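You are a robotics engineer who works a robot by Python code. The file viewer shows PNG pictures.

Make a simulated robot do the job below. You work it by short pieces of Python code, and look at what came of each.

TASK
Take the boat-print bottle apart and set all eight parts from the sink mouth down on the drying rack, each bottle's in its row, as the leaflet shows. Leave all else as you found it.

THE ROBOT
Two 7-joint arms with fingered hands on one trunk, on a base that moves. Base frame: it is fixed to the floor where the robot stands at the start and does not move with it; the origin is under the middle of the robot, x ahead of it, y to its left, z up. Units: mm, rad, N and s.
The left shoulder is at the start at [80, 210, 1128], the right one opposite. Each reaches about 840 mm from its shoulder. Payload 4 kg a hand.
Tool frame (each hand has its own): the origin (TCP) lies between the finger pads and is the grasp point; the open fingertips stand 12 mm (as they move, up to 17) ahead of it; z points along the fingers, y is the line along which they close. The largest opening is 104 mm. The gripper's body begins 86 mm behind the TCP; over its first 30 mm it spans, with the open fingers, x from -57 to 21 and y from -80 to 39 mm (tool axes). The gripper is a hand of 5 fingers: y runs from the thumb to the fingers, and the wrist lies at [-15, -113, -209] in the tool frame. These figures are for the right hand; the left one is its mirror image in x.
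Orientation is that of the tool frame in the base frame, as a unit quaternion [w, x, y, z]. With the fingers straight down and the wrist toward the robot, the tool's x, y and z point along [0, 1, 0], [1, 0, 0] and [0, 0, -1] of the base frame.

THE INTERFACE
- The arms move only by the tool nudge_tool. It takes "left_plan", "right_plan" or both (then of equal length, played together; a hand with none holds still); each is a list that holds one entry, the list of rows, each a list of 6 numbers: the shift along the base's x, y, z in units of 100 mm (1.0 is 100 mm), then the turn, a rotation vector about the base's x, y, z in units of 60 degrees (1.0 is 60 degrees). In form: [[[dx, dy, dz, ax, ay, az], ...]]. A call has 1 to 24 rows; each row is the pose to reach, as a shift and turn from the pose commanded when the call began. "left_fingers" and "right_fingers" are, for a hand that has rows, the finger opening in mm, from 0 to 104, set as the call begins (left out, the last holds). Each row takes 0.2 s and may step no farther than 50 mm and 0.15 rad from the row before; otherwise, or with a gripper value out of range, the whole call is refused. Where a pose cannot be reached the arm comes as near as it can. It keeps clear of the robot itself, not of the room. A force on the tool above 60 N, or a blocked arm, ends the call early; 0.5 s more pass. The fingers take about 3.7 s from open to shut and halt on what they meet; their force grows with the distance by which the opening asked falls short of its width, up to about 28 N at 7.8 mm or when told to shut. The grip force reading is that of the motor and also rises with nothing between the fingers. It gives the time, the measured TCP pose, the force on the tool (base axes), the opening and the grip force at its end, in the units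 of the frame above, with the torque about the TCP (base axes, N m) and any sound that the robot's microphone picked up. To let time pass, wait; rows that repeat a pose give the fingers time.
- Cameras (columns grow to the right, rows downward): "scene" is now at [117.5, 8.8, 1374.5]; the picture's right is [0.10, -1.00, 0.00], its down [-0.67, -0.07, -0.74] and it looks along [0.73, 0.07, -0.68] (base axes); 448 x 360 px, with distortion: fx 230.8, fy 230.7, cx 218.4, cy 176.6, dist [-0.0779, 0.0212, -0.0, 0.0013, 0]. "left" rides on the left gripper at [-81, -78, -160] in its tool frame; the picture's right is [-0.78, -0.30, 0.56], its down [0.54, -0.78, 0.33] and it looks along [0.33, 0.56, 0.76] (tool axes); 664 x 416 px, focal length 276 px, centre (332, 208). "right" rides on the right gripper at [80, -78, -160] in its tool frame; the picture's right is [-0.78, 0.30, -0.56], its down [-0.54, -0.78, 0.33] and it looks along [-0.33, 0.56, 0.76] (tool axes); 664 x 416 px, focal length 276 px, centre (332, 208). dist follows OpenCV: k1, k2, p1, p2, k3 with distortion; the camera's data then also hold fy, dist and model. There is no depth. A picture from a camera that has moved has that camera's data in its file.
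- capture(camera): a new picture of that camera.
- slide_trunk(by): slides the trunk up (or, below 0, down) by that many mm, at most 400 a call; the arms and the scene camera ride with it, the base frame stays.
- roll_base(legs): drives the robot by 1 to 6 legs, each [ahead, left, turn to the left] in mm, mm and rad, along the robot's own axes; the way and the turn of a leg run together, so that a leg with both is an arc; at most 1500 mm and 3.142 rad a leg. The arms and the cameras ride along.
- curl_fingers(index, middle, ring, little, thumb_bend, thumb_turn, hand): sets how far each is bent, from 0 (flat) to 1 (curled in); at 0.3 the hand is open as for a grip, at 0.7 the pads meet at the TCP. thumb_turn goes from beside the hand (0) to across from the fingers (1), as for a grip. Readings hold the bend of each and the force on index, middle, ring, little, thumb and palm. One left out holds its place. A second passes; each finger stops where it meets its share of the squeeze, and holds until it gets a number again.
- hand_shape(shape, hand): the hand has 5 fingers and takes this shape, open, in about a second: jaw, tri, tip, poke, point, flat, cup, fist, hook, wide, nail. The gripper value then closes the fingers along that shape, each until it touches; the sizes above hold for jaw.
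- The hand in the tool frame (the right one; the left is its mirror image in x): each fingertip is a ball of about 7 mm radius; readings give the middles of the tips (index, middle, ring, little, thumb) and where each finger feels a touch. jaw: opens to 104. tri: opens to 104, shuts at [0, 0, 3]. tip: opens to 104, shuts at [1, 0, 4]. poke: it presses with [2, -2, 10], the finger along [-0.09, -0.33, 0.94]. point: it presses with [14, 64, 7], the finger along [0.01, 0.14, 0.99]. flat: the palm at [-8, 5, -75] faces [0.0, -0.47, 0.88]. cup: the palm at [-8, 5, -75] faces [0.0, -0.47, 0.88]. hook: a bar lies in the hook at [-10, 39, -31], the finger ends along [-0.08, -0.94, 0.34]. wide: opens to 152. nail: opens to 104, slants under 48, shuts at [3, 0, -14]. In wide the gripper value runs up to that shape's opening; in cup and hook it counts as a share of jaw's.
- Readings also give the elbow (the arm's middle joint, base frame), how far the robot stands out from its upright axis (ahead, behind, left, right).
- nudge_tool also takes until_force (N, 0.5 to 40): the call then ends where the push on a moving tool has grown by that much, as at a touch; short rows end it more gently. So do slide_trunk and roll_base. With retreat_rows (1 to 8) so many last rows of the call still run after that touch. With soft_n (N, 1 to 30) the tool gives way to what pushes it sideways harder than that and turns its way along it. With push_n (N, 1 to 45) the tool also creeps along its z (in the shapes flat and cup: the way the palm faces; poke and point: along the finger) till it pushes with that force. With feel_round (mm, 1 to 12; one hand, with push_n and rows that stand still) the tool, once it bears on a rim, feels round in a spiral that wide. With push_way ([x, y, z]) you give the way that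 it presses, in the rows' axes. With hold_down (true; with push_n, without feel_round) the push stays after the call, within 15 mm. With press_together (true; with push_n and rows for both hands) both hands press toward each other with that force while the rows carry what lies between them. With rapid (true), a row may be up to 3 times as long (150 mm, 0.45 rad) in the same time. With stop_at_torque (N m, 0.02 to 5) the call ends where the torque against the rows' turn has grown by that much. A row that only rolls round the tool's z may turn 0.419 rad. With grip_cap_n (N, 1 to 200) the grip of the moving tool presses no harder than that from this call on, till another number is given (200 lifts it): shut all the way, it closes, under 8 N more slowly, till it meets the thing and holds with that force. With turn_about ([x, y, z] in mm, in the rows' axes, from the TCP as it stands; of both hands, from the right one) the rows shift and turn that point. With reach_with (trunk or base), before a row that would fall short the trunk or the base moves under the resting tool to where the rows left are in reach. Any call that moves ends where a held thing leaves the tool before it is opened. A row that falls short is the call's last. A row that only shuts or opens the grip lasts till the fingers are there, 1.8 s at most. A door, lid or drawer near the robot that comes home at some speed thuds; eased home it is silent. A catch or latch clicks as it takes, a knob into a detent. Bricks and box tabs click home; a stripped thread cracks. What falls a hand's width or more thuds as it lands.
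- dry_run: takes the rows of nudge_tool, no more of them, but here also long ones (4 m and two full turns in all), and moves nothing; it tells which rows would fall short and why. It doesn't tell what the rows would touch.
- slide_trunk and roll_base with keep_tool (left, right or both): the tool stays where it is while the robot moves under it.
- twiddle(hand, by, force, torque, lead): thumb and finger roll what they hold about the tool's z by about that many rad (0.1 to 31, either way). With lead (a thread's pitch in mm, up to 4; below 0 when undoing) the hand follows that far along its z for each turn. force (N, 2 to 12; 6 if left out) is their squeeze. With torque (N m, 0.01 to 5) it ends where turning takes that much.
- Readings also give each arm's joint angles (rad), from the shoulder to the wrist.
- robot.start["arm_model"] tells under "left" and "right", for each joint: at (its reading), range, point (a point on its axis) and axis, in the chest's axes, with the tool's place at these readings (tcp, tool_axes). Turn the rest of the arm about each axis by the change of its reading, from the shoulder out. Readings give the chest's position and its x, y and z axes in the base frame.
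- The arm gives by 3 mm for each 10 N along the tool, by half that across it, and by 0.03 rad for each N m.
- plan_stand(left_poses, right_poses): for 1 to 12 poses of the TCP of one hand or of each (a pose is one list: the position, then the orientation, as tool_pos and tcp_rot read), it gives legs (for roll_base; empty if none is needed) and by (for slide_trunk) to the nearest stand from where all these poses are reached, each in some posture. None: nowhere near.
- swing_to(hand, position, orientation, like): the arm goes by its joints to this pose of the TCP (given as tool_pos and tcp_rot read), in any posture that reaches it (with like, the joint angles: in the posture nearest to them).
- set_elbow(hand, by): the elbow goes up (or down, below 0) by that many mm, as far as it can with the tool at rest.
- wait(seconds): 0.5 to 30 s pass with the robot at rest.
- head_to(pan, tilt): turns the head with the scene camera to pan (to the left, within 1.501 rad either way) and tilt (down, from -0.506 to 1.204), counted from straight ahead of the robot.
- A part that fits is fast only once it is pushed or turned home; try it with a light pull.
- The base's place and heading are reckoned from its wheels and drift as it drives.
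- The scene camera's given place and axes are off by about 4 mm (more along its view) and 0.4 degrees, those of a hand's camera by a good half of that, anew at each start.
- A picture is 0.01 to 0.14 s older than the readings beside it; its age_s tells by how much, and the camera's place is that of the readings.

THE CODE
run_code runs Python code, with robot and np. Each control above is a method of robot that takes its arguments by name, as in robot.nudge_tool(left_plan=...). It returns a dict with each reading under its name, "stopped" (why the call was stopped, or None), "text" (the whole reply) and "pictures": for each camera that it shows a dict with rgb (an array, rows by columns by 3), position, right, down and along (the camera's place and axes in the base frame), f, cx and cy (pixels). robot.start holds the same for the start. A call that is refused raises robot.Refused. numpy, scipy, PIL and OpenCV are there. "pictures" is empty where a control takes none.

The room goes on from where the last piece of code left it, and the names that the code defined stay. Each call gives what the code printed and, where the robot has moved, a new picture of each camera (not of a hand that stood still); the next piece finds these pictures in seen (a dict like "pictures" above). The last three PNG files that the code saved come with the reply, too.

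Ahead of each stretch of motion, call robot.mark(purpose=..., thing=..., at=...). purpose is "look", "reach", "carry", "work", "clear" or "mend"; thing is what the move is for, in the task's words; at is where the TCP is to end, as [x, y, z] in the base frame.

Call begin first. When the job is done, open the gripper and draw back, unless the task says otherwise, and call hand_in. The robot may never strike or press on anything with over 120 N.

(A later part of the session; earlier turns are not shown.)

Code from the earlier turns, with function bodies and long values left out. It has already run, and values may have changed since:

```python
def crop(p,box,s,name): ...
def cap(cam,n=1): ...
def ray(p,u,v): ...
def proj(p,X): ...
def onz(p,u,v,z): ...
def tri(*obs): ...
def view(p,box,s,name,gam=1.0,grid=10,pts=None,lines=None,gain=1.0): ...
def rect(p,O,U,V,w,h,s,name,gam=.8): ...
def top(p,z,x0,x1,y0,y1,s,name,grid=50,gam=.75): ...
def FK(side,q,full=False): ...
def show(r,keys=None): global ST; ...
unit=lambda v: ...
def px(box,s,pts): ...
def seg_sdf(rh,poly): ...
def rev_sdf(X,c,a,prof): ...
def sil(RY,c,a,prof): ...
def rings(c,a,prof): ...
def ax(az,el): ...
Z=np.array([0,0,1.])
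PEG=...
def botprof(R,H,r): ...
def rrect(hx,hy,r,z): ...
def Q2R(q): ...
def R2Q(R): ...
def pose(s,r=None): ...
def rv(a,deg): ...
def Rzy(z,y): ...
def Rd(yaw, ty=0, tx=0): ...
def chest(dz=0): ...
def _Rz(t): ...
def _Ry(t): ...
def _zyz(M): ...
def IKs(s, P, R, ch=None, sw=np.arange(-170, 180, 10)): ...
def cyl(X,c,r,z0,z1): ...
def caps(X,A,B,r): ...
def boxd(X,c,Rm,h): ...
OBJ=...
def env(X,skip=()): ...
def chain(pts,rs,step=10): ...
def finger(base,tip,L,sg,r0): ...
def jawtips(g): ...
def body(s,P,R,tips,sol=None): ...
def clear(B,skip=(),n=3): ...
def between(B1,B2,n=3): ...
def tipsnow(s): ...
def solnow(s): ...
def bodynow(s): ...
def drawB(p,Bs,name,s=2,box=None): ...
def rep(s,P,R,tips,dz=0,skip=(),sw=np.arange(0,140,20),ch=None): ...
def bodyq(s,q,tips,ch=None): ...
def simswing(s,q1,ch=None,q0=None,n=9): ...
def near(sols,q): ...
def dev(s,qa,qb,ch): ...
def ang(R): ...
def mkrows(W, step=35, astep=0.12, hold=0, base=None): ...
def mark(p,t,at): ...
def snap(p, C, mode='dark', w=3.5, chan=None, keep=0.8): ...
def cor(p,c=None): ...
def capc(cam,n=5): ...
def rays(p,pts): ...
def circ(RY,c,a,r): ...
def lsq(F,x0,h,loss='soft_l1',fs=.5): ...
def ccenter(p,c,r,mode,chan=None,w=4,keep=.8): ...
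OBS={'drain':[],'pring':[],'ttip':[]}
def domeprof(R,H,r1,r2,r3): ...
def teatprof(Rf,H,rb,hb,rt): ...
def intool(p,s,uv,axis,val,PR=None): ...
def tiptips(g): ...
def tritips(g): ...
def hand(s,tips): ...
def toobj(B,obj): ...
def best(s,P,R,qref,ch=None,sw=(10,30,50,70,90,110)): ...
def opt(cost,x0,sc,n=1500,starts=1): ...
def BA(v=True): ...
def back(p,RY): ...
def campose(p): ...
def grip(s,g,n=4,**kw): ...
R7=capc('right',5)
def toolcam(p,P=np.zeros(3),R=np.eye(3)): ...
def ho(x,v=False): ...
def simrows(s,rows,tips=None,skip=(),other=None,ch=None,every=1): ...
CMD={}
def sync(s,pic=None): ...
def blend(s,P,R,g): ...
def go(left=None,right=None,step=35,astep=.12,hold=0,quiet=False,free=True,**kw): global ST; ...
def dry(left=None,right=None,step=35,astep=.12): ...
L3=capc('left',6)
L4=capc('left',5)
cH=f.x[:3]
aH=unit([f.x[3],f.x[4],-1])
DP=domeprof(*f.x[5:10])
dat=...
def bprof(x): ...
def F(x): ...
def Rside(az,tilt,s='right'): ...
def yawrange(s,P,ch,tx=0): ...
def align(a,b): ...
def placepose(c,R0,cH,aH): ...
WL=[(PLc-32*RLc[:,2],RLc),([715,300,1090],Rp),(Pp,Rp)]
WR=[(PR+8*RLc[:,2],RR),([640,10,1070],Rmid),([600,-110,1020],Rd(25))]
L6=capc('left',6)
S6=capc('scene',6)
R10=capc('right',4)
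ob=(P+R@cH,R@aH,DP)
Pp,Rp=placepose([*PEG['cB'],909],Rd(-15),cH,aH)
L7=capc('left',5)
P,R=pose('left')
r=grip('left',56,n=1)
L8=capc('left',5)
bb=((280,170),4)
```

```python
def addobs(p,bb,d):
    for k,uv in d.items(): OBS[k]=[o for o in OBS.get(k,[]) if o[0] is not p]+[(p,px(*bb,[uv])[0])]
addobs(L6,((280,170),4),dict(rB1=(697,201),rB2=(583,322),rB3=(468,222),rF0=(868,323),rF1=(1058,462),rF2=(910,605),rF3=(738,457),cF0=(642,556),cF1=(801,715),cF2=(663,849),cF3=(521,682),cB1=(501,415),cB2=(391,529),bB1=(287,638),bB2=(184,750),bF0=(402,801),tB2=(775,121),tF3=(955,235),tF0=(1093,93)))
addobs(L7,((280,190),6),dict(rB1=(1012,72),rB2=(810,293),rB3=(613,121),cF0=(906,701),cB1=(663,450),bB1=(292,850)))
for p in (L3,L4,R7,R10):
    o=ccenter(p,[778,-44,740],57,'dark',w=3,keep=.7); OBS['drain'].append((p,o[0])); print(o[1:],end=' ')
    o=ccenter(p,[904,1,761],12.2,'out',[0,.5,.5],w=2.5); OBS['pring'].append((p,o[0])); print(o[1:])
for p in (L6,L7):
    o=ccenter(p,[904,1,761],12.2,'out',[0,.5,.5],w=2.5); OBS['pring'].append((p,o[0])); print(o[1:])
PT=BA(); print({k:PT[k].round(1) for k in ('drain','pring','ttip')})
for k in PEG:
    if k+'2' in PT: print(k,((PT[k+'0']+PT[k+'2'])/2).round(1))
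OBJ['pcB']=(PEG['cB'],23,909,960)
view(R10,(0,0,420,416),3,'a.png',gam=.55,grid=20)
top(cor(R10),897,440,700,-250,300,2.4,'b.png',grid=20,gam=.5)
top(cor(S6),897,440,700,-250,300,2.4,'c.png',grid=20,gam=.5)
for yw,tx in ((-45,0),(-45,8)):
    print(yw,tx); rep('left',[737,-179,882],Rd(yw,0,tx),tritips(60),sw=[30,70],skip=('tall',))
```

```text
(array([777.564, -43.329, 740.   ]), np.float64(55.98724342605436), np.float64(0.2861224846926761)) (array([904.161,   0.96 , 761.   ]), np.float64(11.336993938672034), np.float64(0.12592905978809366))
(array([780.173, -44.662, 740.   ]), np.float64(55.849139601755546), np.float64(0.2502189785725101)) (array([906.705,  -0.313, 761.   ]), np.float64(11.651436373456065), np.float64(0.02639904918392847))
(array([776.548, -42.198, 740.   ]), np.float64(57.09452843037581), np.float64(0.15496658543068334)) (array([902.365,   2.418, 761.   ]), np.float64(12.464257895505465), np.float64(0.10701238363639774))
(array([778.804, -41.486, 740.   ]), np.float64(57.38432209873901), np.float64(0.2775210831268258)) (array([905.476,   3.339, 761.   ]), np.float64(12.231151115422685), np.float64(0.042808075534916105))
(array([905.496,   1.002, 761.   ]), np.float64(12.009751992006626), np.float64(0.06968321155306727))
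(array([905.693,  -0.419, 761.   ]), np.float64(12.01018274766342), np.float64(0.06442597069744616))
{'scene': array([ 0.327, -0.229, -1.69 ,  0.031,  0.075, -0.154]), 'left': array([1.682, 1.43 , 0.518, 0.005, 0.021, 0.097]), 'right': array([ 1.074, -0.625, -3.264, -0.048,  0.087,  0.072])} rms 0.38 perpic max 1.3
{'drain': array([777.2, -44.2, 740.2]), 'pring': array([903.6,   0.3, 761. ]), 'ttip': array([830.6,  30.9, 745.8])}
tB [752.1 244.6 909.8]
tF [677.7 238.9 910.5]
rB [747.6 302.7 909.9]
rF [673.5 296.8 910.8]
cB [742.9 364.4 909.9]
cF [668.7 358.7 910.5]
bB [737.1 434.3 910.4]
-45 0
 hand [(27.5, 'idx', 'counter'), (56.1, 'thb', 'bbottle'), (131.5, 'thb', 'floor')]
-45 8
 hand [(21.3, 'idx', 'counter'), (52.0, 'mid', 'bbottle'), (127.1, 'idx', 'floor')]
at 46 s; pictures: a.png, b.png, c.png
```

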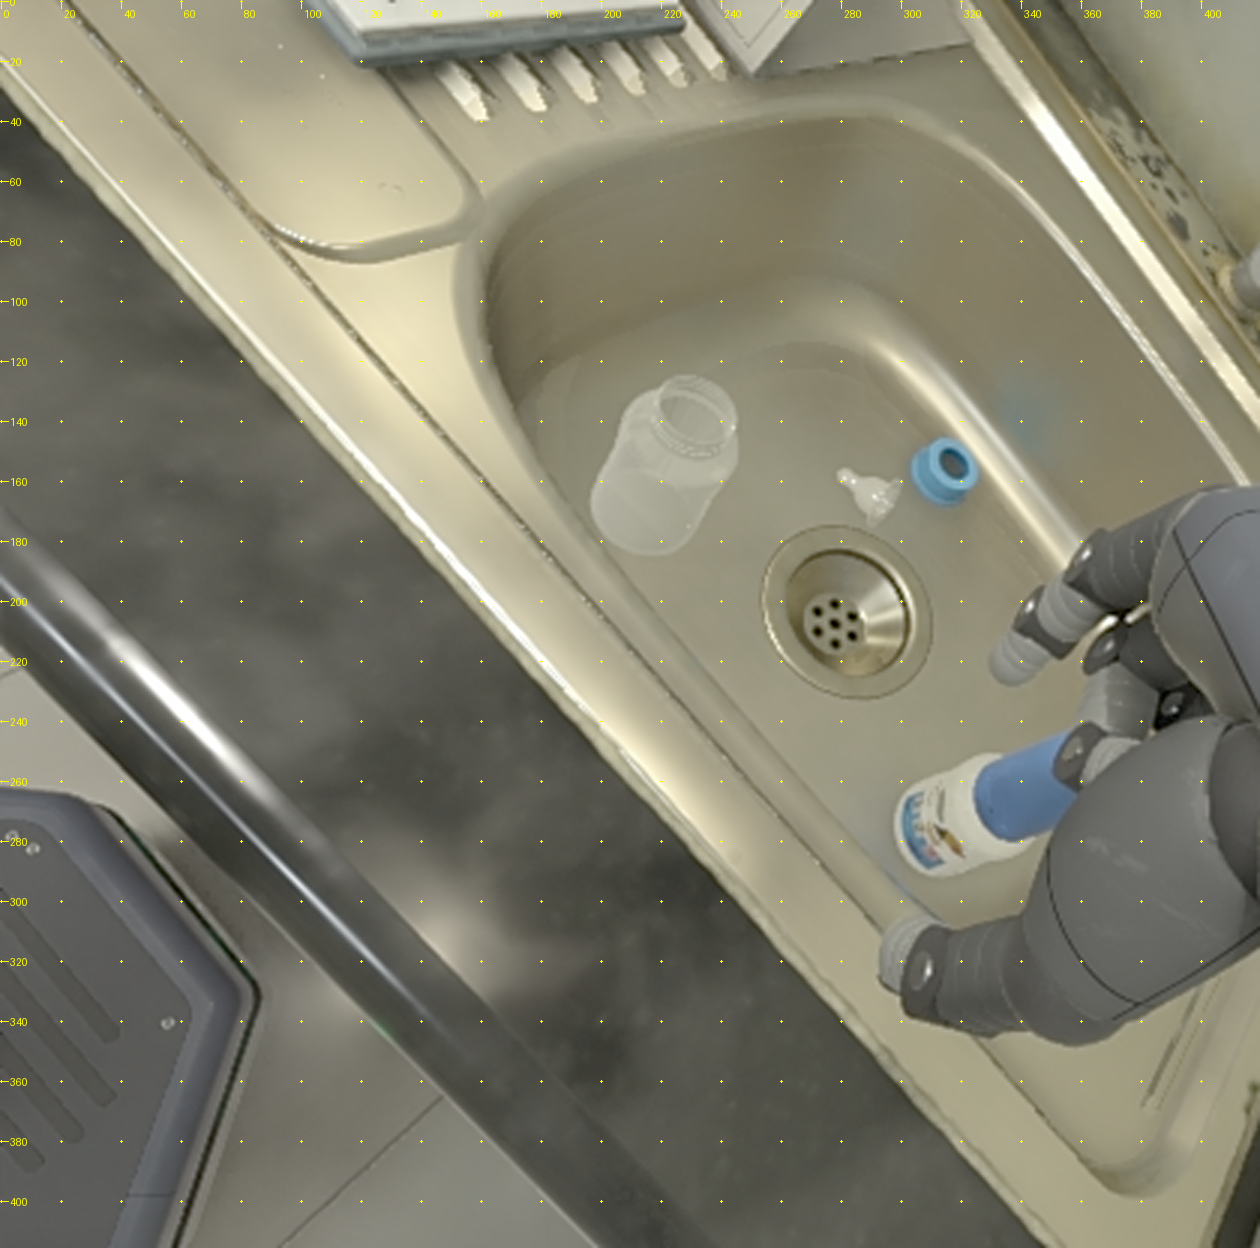

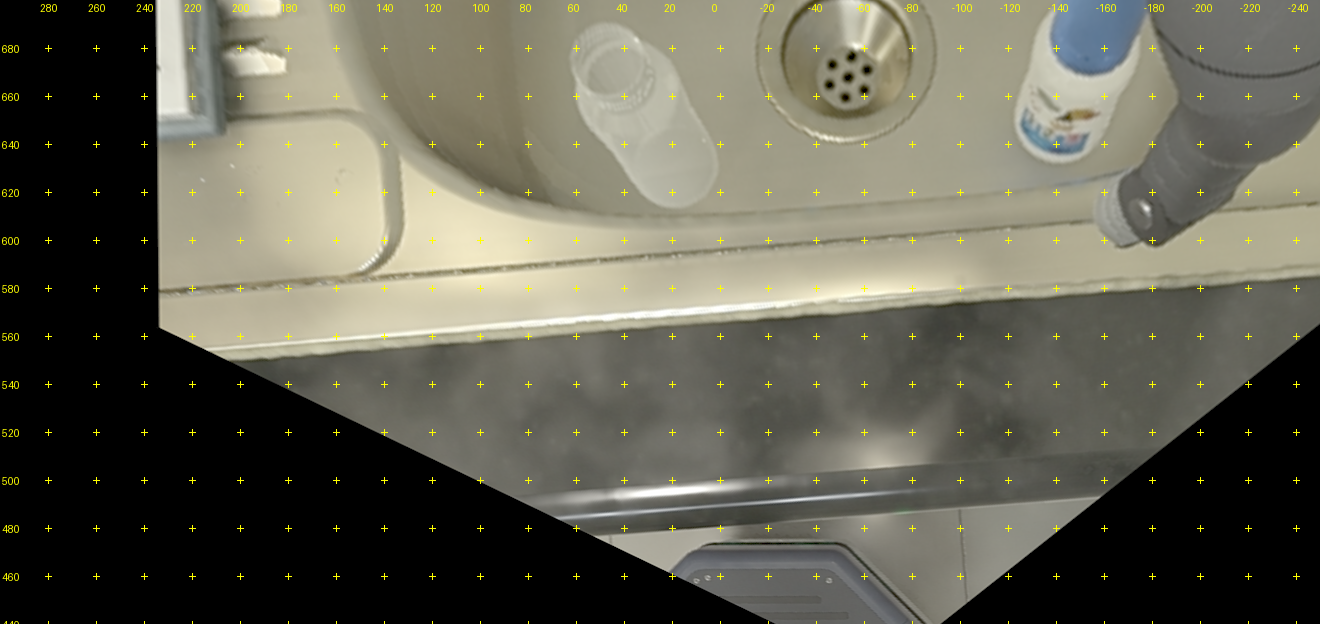

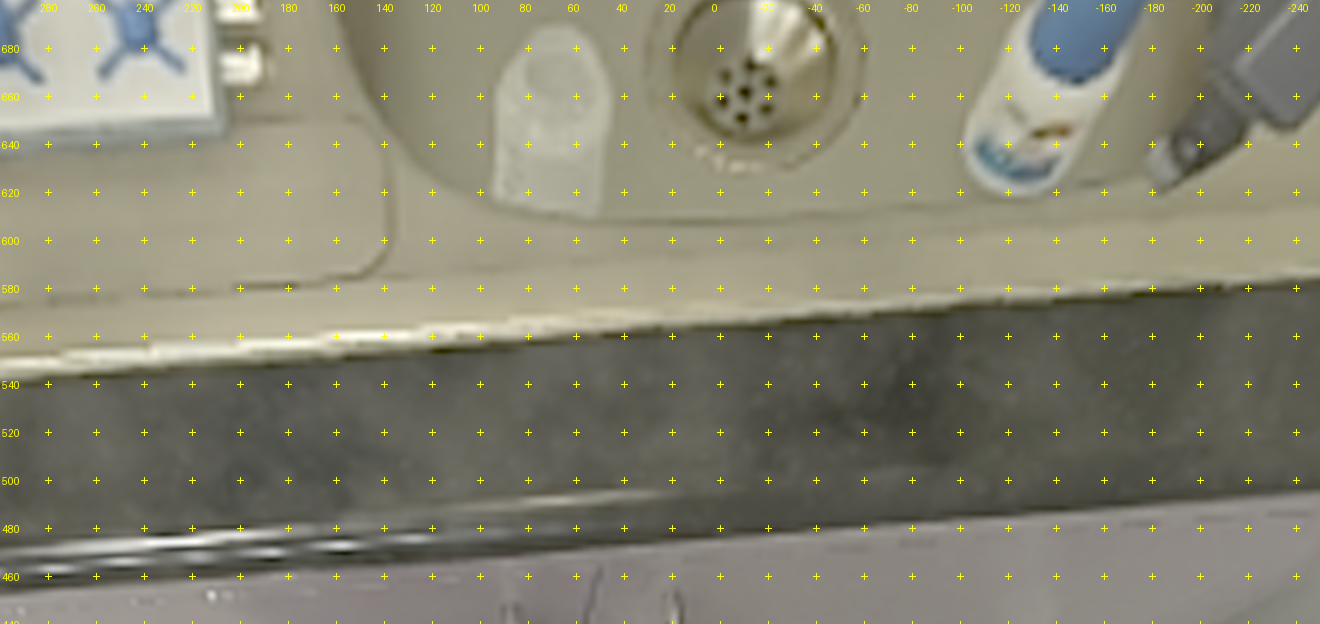

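```python
SP=np.array([614,173,897.])
print(yawrange('left',SP+[0,0,95],None)); print(yawrange('left',SP+[0,0,145],None)); print(yawrange('left',SP+[0,0,215],None))
print('+80',yawrange('left',SP+[0,0,95],chest(80)));print('+80',yawrange('left',SP+[0,0,215],chest(80)))
for az in (60,80,100):
    Pq=SP+[0,0,52.];Rq=Rside(az,15)
    for o in IKs('right',Pq,Rq,None,[30,50,70]):
        if o['mg']>.2 and o['q'][1]>0: print('   ',az,o['sw'],o['q'].round(2),o['E'].round(),clear(body('right',Pq,Rq,jawtips(50),o),n=3))
print('pad',tri((cor(R10),155.3,67),(cor(S6),*proj(cor(S6),[640,141,897])[0])))
view(cor(R10),(285,235,375,300),12,'a.png',gam=.7)
view(cor(R10),(185,115,255,195),12,'b.png',gam=.7)
```

```text
-180:100-120 -165:80-120 -150:70-120 -135:60-120 -120:40-120 -105:30-120 -90:20-120 -75:20-120 -60:20-120 -45:20-120 -30:20-120 -15:20-120 0:20-120 15:60-120 30:80-120 45:100-120 60:100-120 75:110-120 90:120-120
-180:110-120 -165:90-120 -150:80-120 -135:60-120 -120:50-120 -105:40-120 -90:30-120 -75:20-120 -60:20-120 -45:20-120 -30:20-120 -15:30-120 0:60-120 15:80-120 30:90-120 45:100-120 60:110-120 75:120-120 90:120-120
-165:110-120 -150:90-120 -135:70-120 -120:60-120 -105:50-120 -90:40-110 -75:30-110 -60:30-110 -45:40-110 -30:40-110 -15:60-110 0:70-110 15:90-110 30:100-110 45:110-110
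+80 -180:80-120 -165:70-120 -150:60-120 -135:40-120 -120:30-120 -105:20-120 -90:20-120 -75:20-120 -60:20-120 -45:20-120 -30:20-120 -15:20-120 0:20-120 15:20-120 30:20-120 45:80-120 60:90-120 75:100-120
+80 -180:110-120 -165:90-120 -150:70-120 -135:60-120 -120:50-120 -105:40-120 -90:30-120 -75:20-120 -60:20-120 -45:20-120 -30:20-120 -15:20-120 0:50-120 15:80-120 30:90-120 45:100-120 60:110-120 75:120-120 90:120-120
    60 30 [ 1.02  0.41 -2.17  1.76  2.14  0.8  -0.29] [ 303. -229.  985.] [(3.0, 'lit', 'counter'), (42.6, 'mid', 'rack'), (77.8, 'lit', 'pbottle')]
    60 50 [ 0.72  0.63 -2.14  1.76  2.25  1.01 -0.1 ] [ 378. -246. 1020.] [(3.0, 'lit', 'counter'), (42.6, 'mid', 'rack'), (77.8, 'lit', 'pbottle')]
    60 70 [ 0.5   0.86 -2.2   1.76  2.38  1.21  0.11] [ 447. -237. 1068.] [(3.0, 'lit', 'counter'), (42.6, 'mid', 'rack'), (77.8, 'lit', 'pbottle')]
    80 30 [ 1.3   0.4  -2.1   1.73 -0.14 -0.18  1.9 ] [ 267. -235.  983.] [(3.0, 'lit', 'counter'), (33.4, 'rng', 'rack'), (67.1, 'lit', 'pbottle')]
    80 50 [ 1.03  0.63 -2.09  1.73  2.3   0.33 -0.28] [ 330. -277. 1019.] [(3.0, 'lit', 'counter'), (33.4, 'rng', 'rack'), (67.1, 'lit', 'pbottle')]
    80 70 [ 0.82  0.86 -2.16  1.73  2.17  0.54  0.11] [ 397. -292. 1067.] [(3.0, 'lit', 'counter'), (33.4, 'rng', 'rack'), (67.1, 'lit', 'pbottle')]
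    100 30 [ 1.05  0.38 -1.62  1.56  1.59 -0.55  0.14] [ 289. -217.  978.] [(3.0, 'lit', 'counter'), (22.8, 'rng', 'rack'), (64.8, 'lit', 'pbottle')]
    100 50 [ 0.98  0.62 -1.8   1.56  1.94 -0.3   0.03] [ 334. -269. 1015.] [(3.0, 'lit', 'counter'), (22.8, 'rng', 'rack'), (64.8, 'lit', 'pbottle')]
    100 70 [ 0.86  0.86 -1.97  1.56 -0.05  0.14  2.25] [ 387. -298. 1065.] [(3.0, 'lit', 'counter'), (22.8, 'rng', 'rack'), (64.8, 'lit', 'pbottle')]
pad (array([639.1, 140.8, 905.1]), [3.4, 3.4])
at 46 s; pictures: a.png, b.png
```

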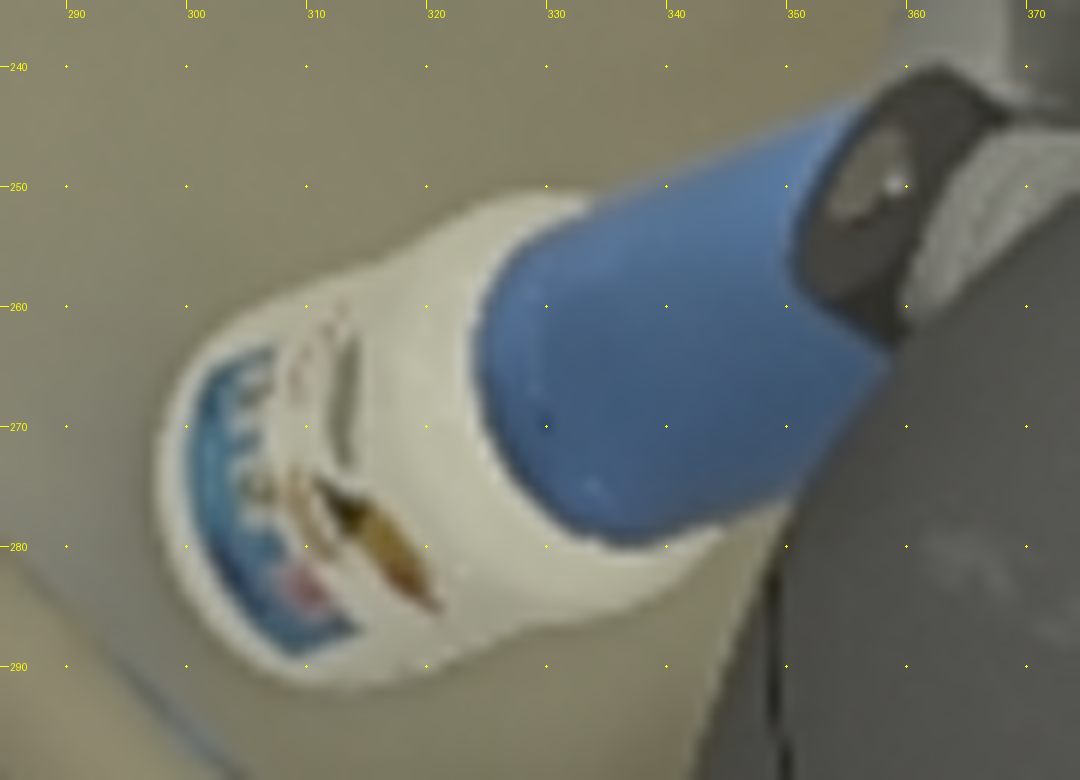

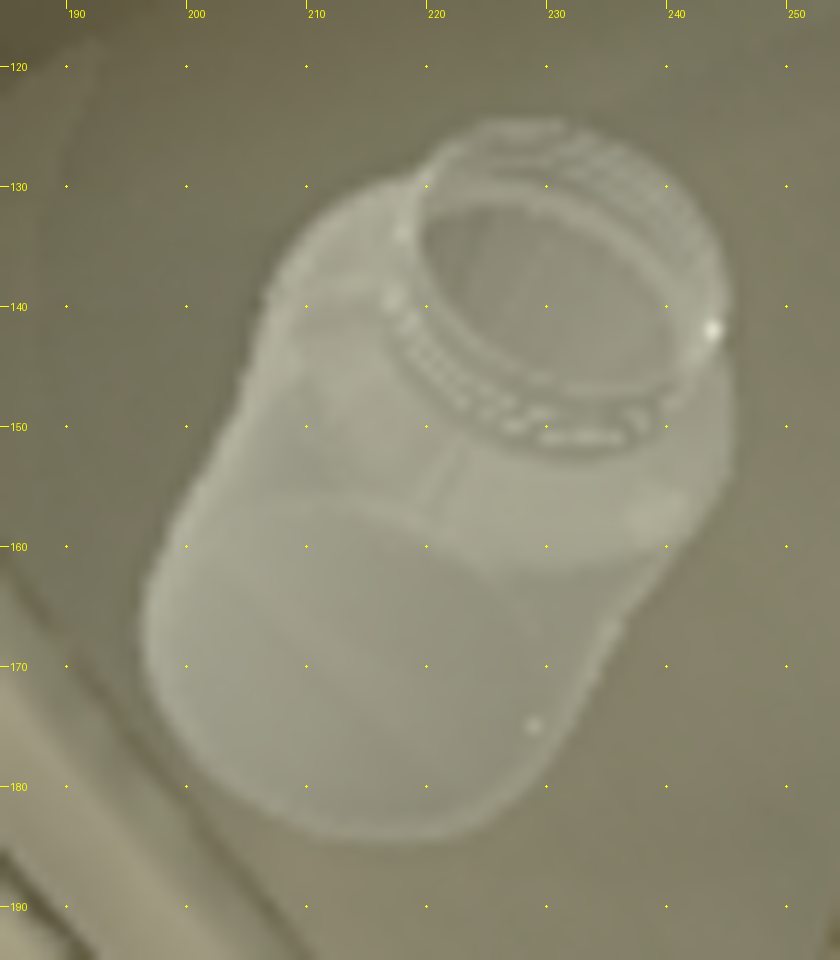

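```python
PLc,RLc=CMD['left']; BB=np.array([737,-178.5,739.]); Rb=Rd(20)
rep('right',BB+[0,0,142],Rb,tritips(62),sw=[40,60],skip=('tall',))
mark('reach','boat-print bottle',BB+[0,0,142])
r=robot.hand_shape(shape='tri',hand='right'); ST=r
r=go(left=[(PLc+[0,0,40],RLc),(PLc+[-35,-8,100],Rd(-25))],right=[([690,-155,985],Rb),(BB+[0,0,190],Rb)],step=25,right_fingers=64,hold=1)
R11=capc('right',6); L9=capc('left',5); print(CMD['right'][0],campose(R11)[0])
BP=[(24,0),(28.5,6),(28.5,20),(27,42),(29,60),(28,69),(22,77),(22,78),(22,91),(21.3,156.6)]
view(R11,(220,210,380,350),7,'a.png',gam=.7,lines=rings(BB,Z,BP))
```

```text
hand [(37.7, 'lit', 'counter'), (55.5, 'thb', 'bbottle'), (130.5, 'thb', 'floor')]
  sw 40 [ 0.97  0.73 -1.1   1.38  0.8  -1.1  -0.25] mg 0.90 d 437 [ 346. -280. 1027.] [(96.5, 'fore', 'counter')]
  sw 40 [ 0.97  0.73 -1.1   1.38 -2.34  1.1   2.89] mg 0.11 d 437 [ 346. -280. 1027.] [(96.5, 'fore', 'counter')]
  sw 60 [ 1.06  0.94 -1.43  1.38  0.98 -0.93 -0.09] mg 0.81 d 437 [ 352. -330. 1078.] [(74.9, 'fore', 'wall')]
stopped: None t 49.4
left pos [711.0, 358.7, 1044.1] rot [0.003, 0.844, 0.536, 0.0] F [-0.8, 0.0, 0.7] T [0.01, -0.02, 0.02] gap 56.9 grip 0.1 ff [0.0, 0.0, 0.0, 0.1, 0.1, 0.1] q [0.913, 0.97, -0.902, 1.649, 0.97, -1.51, -0.108] elb [386.1, 506.8, 1079.4]
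right pos [736.6, -178.3, 928.8] rot [0.0, 0.571, 0.821, -0.001] F [-0.5, -0.8, 0.0] T [-0.01, -0.01, 0.01] gap 63.2 grip 0.1 ff [0.1, 0.1, 0.1, 0.0, 0.0, 0.0] q [1.016, 0.878, -1.19, 1.471, 0.901, -1.154, -0.131] elb [355.3, -310.8, 1058.1]
{"left joints allow a turn about the tool's z of": [2.618, -3.316], "right joints allow a turn about the tool's z of": [3.142, -1.92]}
[ 736.88 -178.44  928.94] [ 736.768 -178.353  929.979]
at 49 s; pictures: scene, right, left, a.png
```

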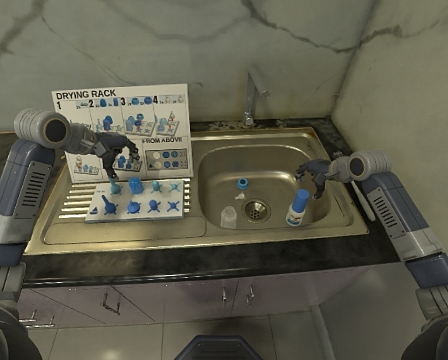

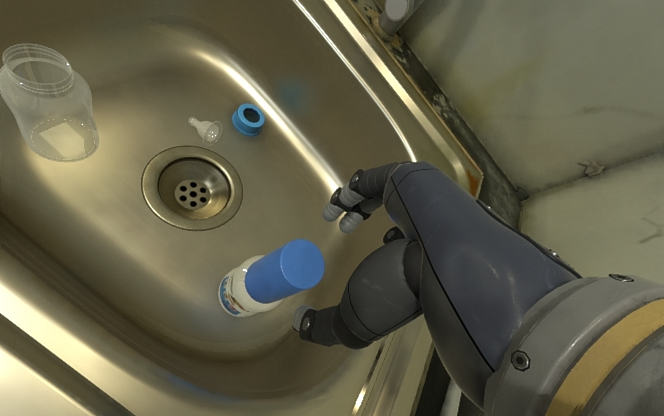

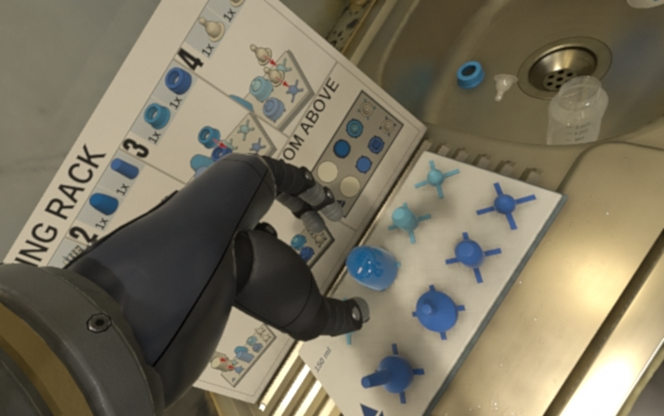

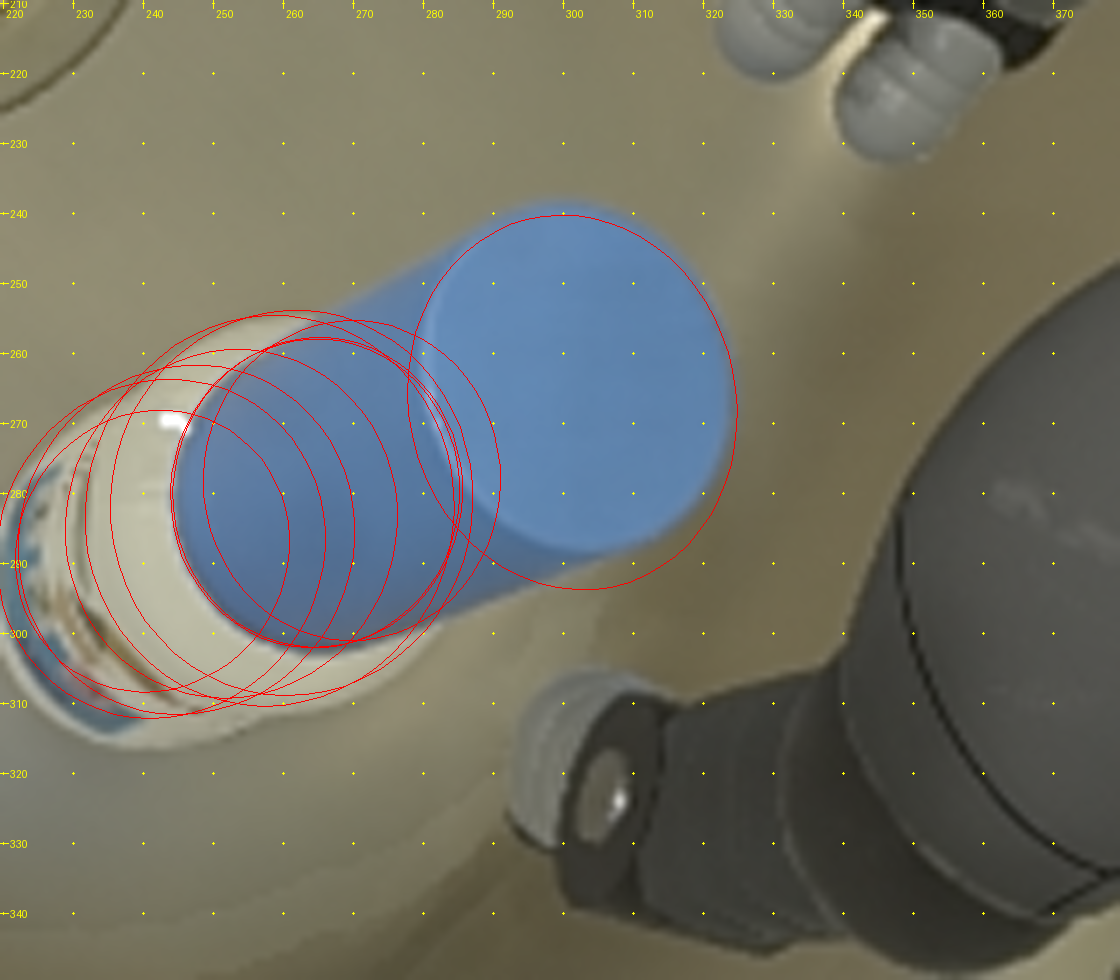

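```python
b11=((220,210),7); b10=((285,235),12)
dat=dat[:3]+[(R11,px(*b11,[(565,199),(660,232),(720,315),(732,400),(705,490),(620,552),(520,592),(390,680),(270,718),(150,750),(50,715),(0,650),(40,450),(160,372),(280,315),(400,270),(490,220)]),px(*b11,[(175,500),(200,400),(210,595),(310,652)]),[],px(*b11,[(565,199),(660,232),(720,315),(732,400),(705,490),(620,552),(500,520),(430,410),(425,320)])),
(R10,px(*b10,[(153,480),(185,370),(270,297),(380,258),(470,205),(540,190),(720,152),(850,105),(780,503),(650,598),(540,625),(440,670),(340,690),(240,650),(175,570)]),px(*b10,[(472,350),(500,270),(510,465),(620,548)]),[],[])]
def bprof(x): return [(x[0]-4,0),(x[0],6),(x[1],20),(x[2],35),(x[3],48),(x[4],62),(x[4]-2,x[5]-7),(x[7],x[5]-1),(x[7],x[5]),(x[8],x[6])]
cd=[(cor(p),*o) for p,*o in dat]
def F(x):
    o=[]; A=unit([x[12],x[13],1])
    for i,(p,a,b,s_,t_) in enumerate(cd):
        c=np.r_[x[:2],740]+x[14+3*i:17+3*i]; y=x[2:11]
        o+=[sil(rays(p,a),c,A,bprof(y)),circ(rays(p,b),c+A*y[5],A,y[7])]
        if len(t_): o.append(circ(rays(p,t_),c+A*y[6],A,y[8]))
        if len(s_): o.append(circ(rays(p,s_),c+A*x[11],A,y[7]))
    return np.r_[np.concatenate(o),x[14:]*.3,(x[2:7]-[29,29,27,27,29])*.3]
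f=lsq(F,[735,-178,29,29,27,27,29,78,157,22,21,90,0,0]+[0]*15,[.3]*12+[.005]*2+[.3]*15,fs=1); print(f.x.round(2),np.abs(f.fun).max())
BB=np.r_[f.x[:2],740]+f.x[23:26]*.7; BA_=unit([f.x[12],f.x[13],1]); BP=bprof(f.x[2:11]); print(BB,BB+BA_*f.x[8])
view(R11,(210,210,380,350),6,'a.png',gam=.7,lines=rings(BB,BA_,BP))
```

```text
[ 733.51 -180.69   29.54   29.43   27.94   26.51   29.4    82.19  160.28   22.31   20.3    95.71    0.02    0.03   -1.58    0.35   -1.38   -0.64    1.69
    4.32    0.73   -2.09   -1.39    0.65   -0.84   -1.64    0.72    0.74    0.19] 1.297283654512119
[ 733.966 -181.276  738.851] [ 737.904 -175.821  898.987]
at 49 s; pictures: a.png
```

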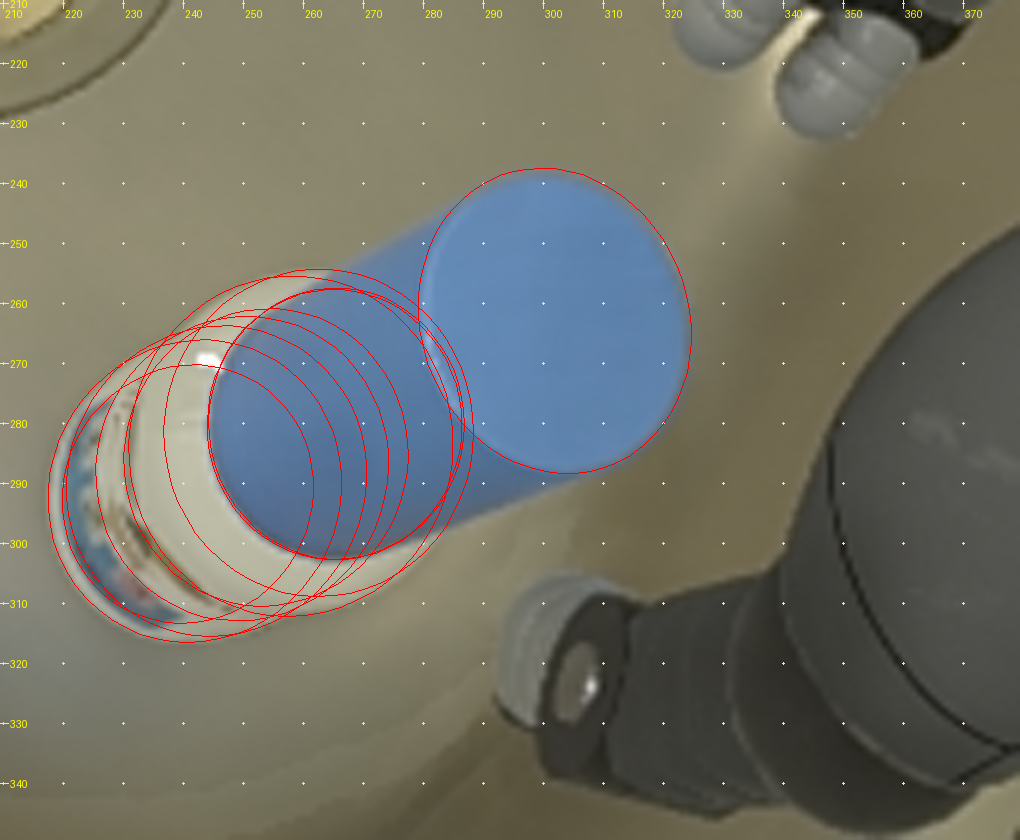

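```python
Rb=align(Z,BA_)@Rd(20); Pb=BB+BA_*143
r=go(right=[(Pb,Rb)],step=15,quiet=True)
r=grip('right',0,n=1,grip_cap_n=12)
R12=capc('right',4)
mark('carry','boat-print bottle',[613,176,1040])
r=go(right=[(Pb+[0,2,10],Rb),(Pb+[0,8,40],Rb)],step=[5,15],hold=3); print(r.get('right_touch'))
R13=capc('right',4); S7=capc('scene',4)
view(R12,(220,210,380,350),5,'a.png',gam=.7);view(R13,(220,210,380,350),5,'b.png',gam=.7)
```

```text
stopped: None t 52.6
right pos [737.0, -176.2, 882.1] rot [0.0, 0.572, 0.82, -0.018] F [0.9, -0.2, 0.5] T [0.01, 0.0, -0.01] gap 35.0 grip 9.1 ff [3.2, 3.1, 0.0, 0.0, 6.6, 0.1] q [1.002, 0.826, -1.25, 1.396, 0.845, -1.066, -0.15] elb [353.2, -301.4, 1047.8]
{'left_mean force': [0.21, 0.01, -0.13], 'right_mean force': [0.16, 0.13, 0.06], 'right_touch': [[7.5, 20.0, 3.7], [-5.9, 17.9, 4.2], None, None, [-0.3, -20.9, 3.3]], "right joints allow a turn about the tool's z of": [2.793, -1.571]}
[[9.0, 24.8, 3.7], [-8.9, 22.6, 4.8], [-25.3, -7.0, -59.3], [-35.9, -7.2, -66.4], [-0.5, -26.0, 2.9]]
stopped: None t 54.6
right pos [738.0, -167.1, 921.5] rot [-0.003, 0.574, 0.818, -0.022] F [-0.3, -0.5, -0.5] T [-0.02, 0.02, 0.03] gap 34.2 grip 8.7 ff [4.3, 4.2, 0.0, 0.0, 8.4, 0.0] q [0.97, 0.887, -1.206, 1.464, 0.853, -1.169, -0.075] elb [366.8, -310.8, 1060.7]
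{'left_mean force': [-0.13, -0.29, 0.04], 'right_mean force': [0.04, -0.06, -0.18], 'right_touch': [[7.8, 19.1, 4.4], [-6.0, 17.7, 3.7], None, None, [0.4, -20.5, 2.9]], "right joints allow a turn about the tool's z of": [2.967, -1.745]}
[[7.8, 19.1, 4.4], [-6.0, 17.7, 3.7], None, None, [0.4, -20.5, 2.9]]
at 55 s; pictures: scene, right, a.png, b.png
```

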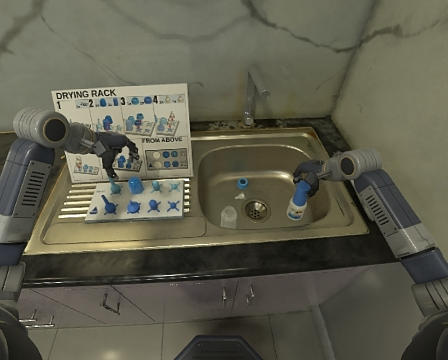

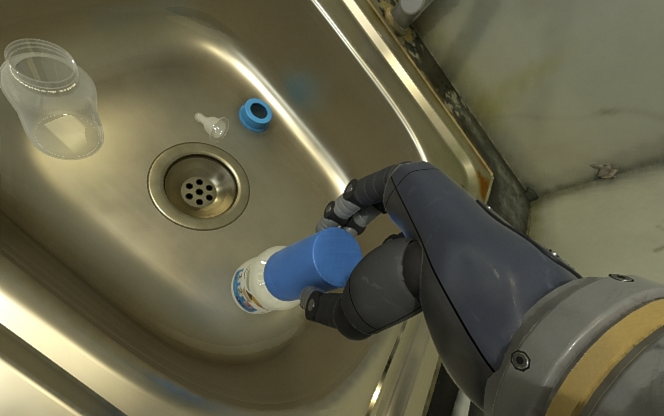

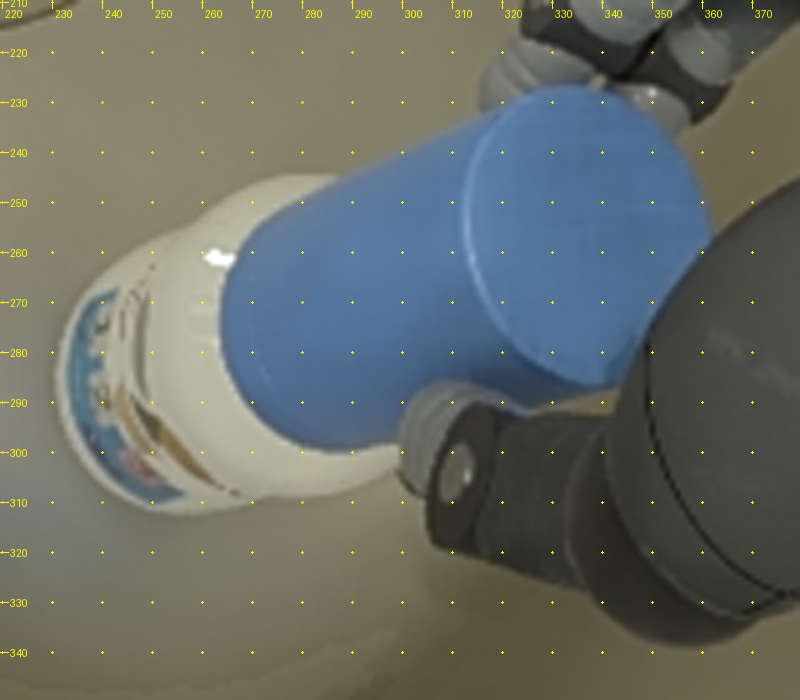

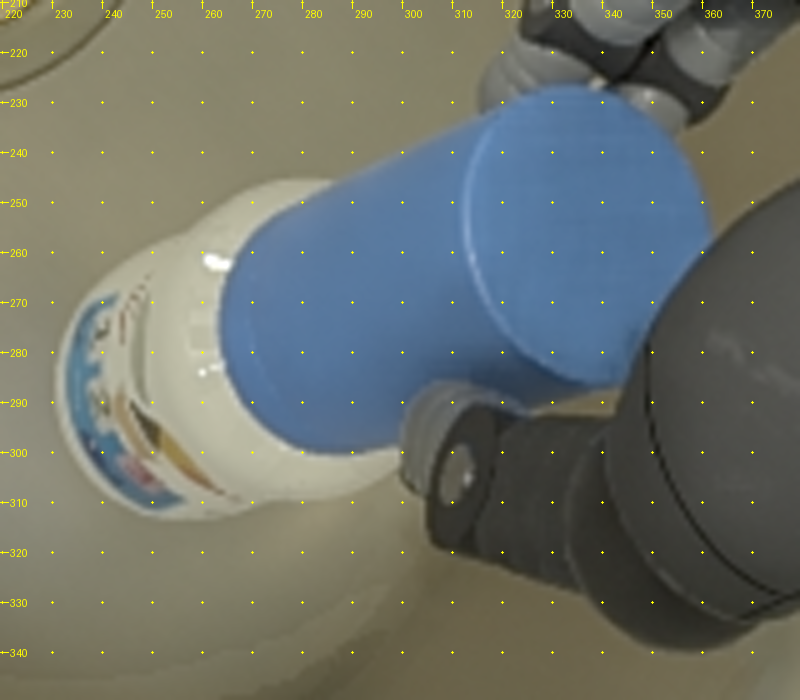

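```python
b13=((220,210),5); T13=toolcam(R13)
o13=px(*b13,[(54,380),(75,300),(150,240),(230,198),(300,178),(420,147),(580,85),(670,130),(710,230),(380,452),(330,497),(180,520),(90,470)]); b13_=px(*b13,[(219,320),(245,245),(245,405),(330,454)]); t13=px(*b13,[(580,85),(670,130),(710,230),(463,220),(490,130),(495,325),(590,387)])
def F(x):
    a=unit([x[3],x[4],-1]); c=x[:3]-a*143
    return np.r_[sil(rays(T13,o13),c,a,BP),circ(rays(T13,b13_),c+a*BP[-2][1],a,BP[-2][0]),circ(rays(T13,t13),c+a*BP[-1][1],a,BP[-1][0]),(x[:3]-[0,-1,0])*[.5,1,.7]]
f=lsq(F,[0,0,0,0,0],[.3,.3,.3,.005,.005]); print(f.x,np.abs(f.fun).max()); aT=unit([f.x[3],f.x[4],-1]); cT=f.x[:3]-aT*143
for k in ('tall','bbottle'): OBJ.pop(k,None)
SP=np.array([613,175,897.]); Ps,Rs=placepose(SP,Rd(22),cT,aT); print(Ps)
WR=[([718,-105,1035],Rs),([660,60,1078],Rs),(Ps+[0,0,22],Rs)]
rows=dry(right=WR,step=28); simrows('right',rows['right'],other=bodynow('left'),every=4)
r=go(right=WR,step=28,hold=1)
R14=capc('right',5); S8=capc('scene',5); L10=capc('left',4)
P,R=CMD['right']; ob=(P+R@cT,R@aT,BP)
view(R14,(150,170,380,380),5,'a.png',gam=.7,lines=rings(*ob)[1:2]+rings(SP,Z,[(26,0)]))
view(S8,(160,170,220,240),12,'b.png',gam=.7,lines=rings(*ob)[1:2]+rings(SP,Z,[(26,0)]))
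```

```text
[-0.889 -1.534  0.875  0.007 -0.004] 3.244777102154109
[ 614.095  176.395 1040.874]
17 rows: ['every row is in reach']
0 [ 734. -155.  944.] sw 50 [ 0.96  0.92 -1.2   1.51  0.87 -1.21 -0.03] dq 0.05 mg 0.80 [(90.6, 'fore', 'wall'), (90.7, 'thb', 'counter')] [(310.0, 'upper', 'upper')]
4 [ 718. -105. 1035.] sw 50 [ 0.86  1.05 -1.08  1.67  0.94 -1.41  0.15] dq 0.05 mg 0.60 [(85.9, 'fore', 'wall'), (147.7, 'thb', 'counter')] [(310.0, 'upper', 'upper')]
8 [ 685.  -11. 1060.] sw 50 [ 0.64  1.07 -1.06  1.81  0.82 -1.56  0.45] dq 0.07 mg 0.45 [(119.8, 'fore', 'wall'), (144.7, 'fore', 'counter')] [(238.4, 'cam', 'cam')]
12 [ 651.   83. 1075.] sw 50 [ 0.33  1.1  -1.03  1.84  0.7  -1.7   0.69] dq 0.07 mg 0.31 [(146.8, 'fore', 'counter'), (182.0, 'fore', 'wall')] [(153.7, 'cam', 'cam')]
16 [ 614.  176. 1063.] sw 50 [ 0.02  1.09 -1.05  1.76  0.55 -1.76  0.88] dq 0.08 mg 0.25 [(143.1, 'idx', 'rack'), (144.3, 'fore', 'counter')] [(88.5, 'cam', 'cam')]
stopped: None t 58.7
right pos [614.9, 175.4, 1063.9] rot [-0.005, 0.56, 0.828, 0.0] F [0.2, 0.4, -0.7] T [-0.02, 0.02, -0.01] gap 34.3 grip 9.3 ff [4.2, 4.2, 0.1, 0.1, 8.4, 0.0] q [0.091, 1.215, -1.19, 1.772, 0.684, -1.681, 1.011] elb [526.1, -153.5, 1144.7]
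{'right_touch': [[8.6, 19.7, 4.3], [-5.9, 18.0, 3.0], None, None, [-0.3, -21.2, 2.6]], "right joints allow a turn about the tool's z of": [2.443, -2.793]}
at 59 s; pictures: scene, right, a.png, b.png
```

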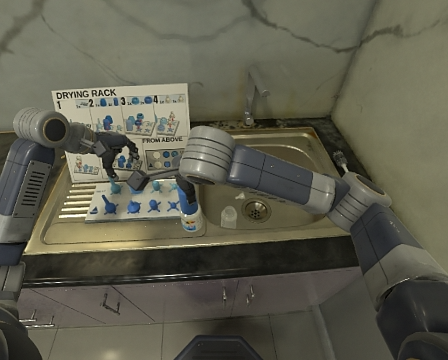

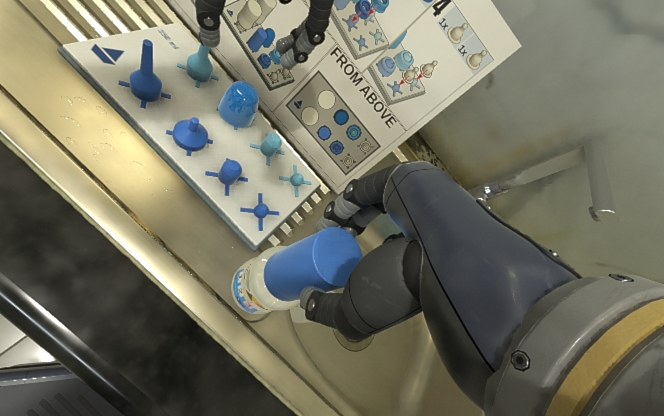

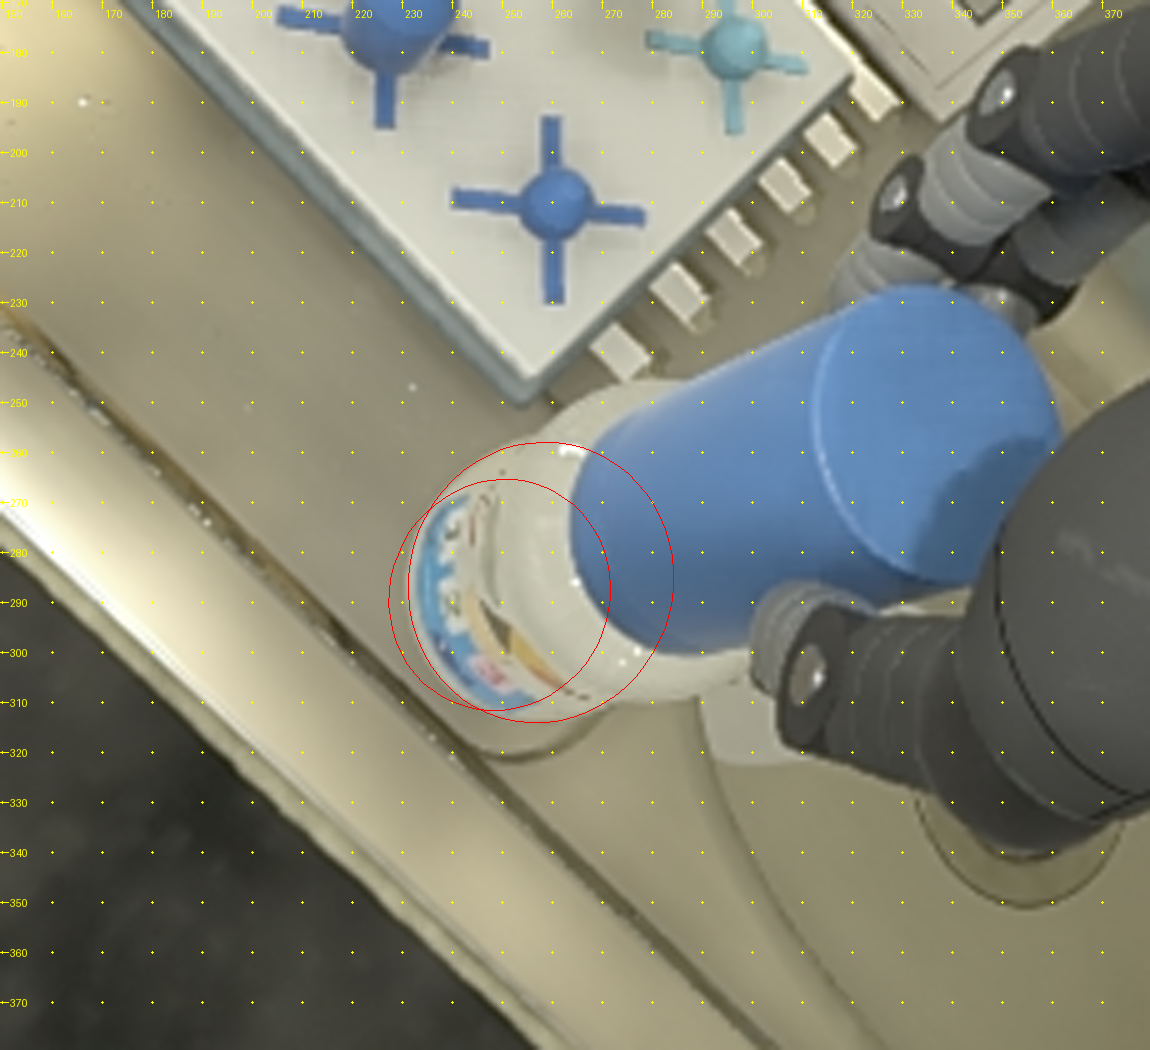

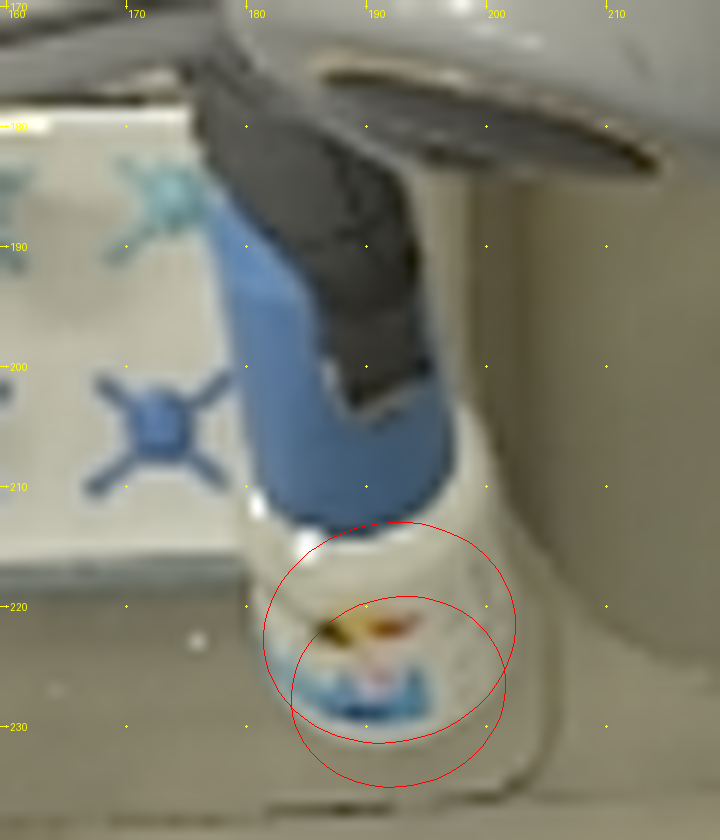

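```python
Ps=Ps+[2,2,0]
r=go(right=[(Ps+[0,0,10],Rs),(Ps-[0,0,12],Rs)],step=[5,3],until_force=3)
R15=capc('right',4); sync('right',R15); P,R=CMD['right']; print(P+R@cT, r.get('right_touch'))
view(R15,(220,210,380,350),5,'a.png',gam=.7)
```

```text
right resync, off by [-0.8  0.3  7.3]
stopped: stopped in row 11 (right hand): the force on the tool changed by as much as was asked; the commanded pose now lies on the row's line, as far along as the tool got t 61.4
right pos [615.3, 178.7, 1036.2] rot [-0.005, 0.559, 0.829, -0.001] F [-0.4, 0.4, 0.1] T [0.03, 0.01, 0.0] gap 33.9 grip 10.2 ff [4.2, 4.7, 0.0, 0.0, 10.0, 0.0] q [0.101, 1.154, -1.239, 1.763, 0.623, -1.627, 1.012] elb [516.5, -154.6, 1129.3]
{'right_touch': [[7.5, 18.3, 3.8], [-7.5, 18.1, 4.1], None, None, [-0.1, -21.8, 3.1]], "right joints allow a turn about the tool's z of": [2.443, -3.316], 'stopped in row 11 (right hand)': "the force on the tool changed by as much as was asked; the commanded pose now lies on the row's line, as far along as the tool got"}
[614.476 177.513 891.753] [[7.5, 18.3, 3.8], [-7.5, 18.1, 4.1], None, None, [-0.1, -21.8, 3.1]]
at 61 s; pictures: scene, right, a.png
```

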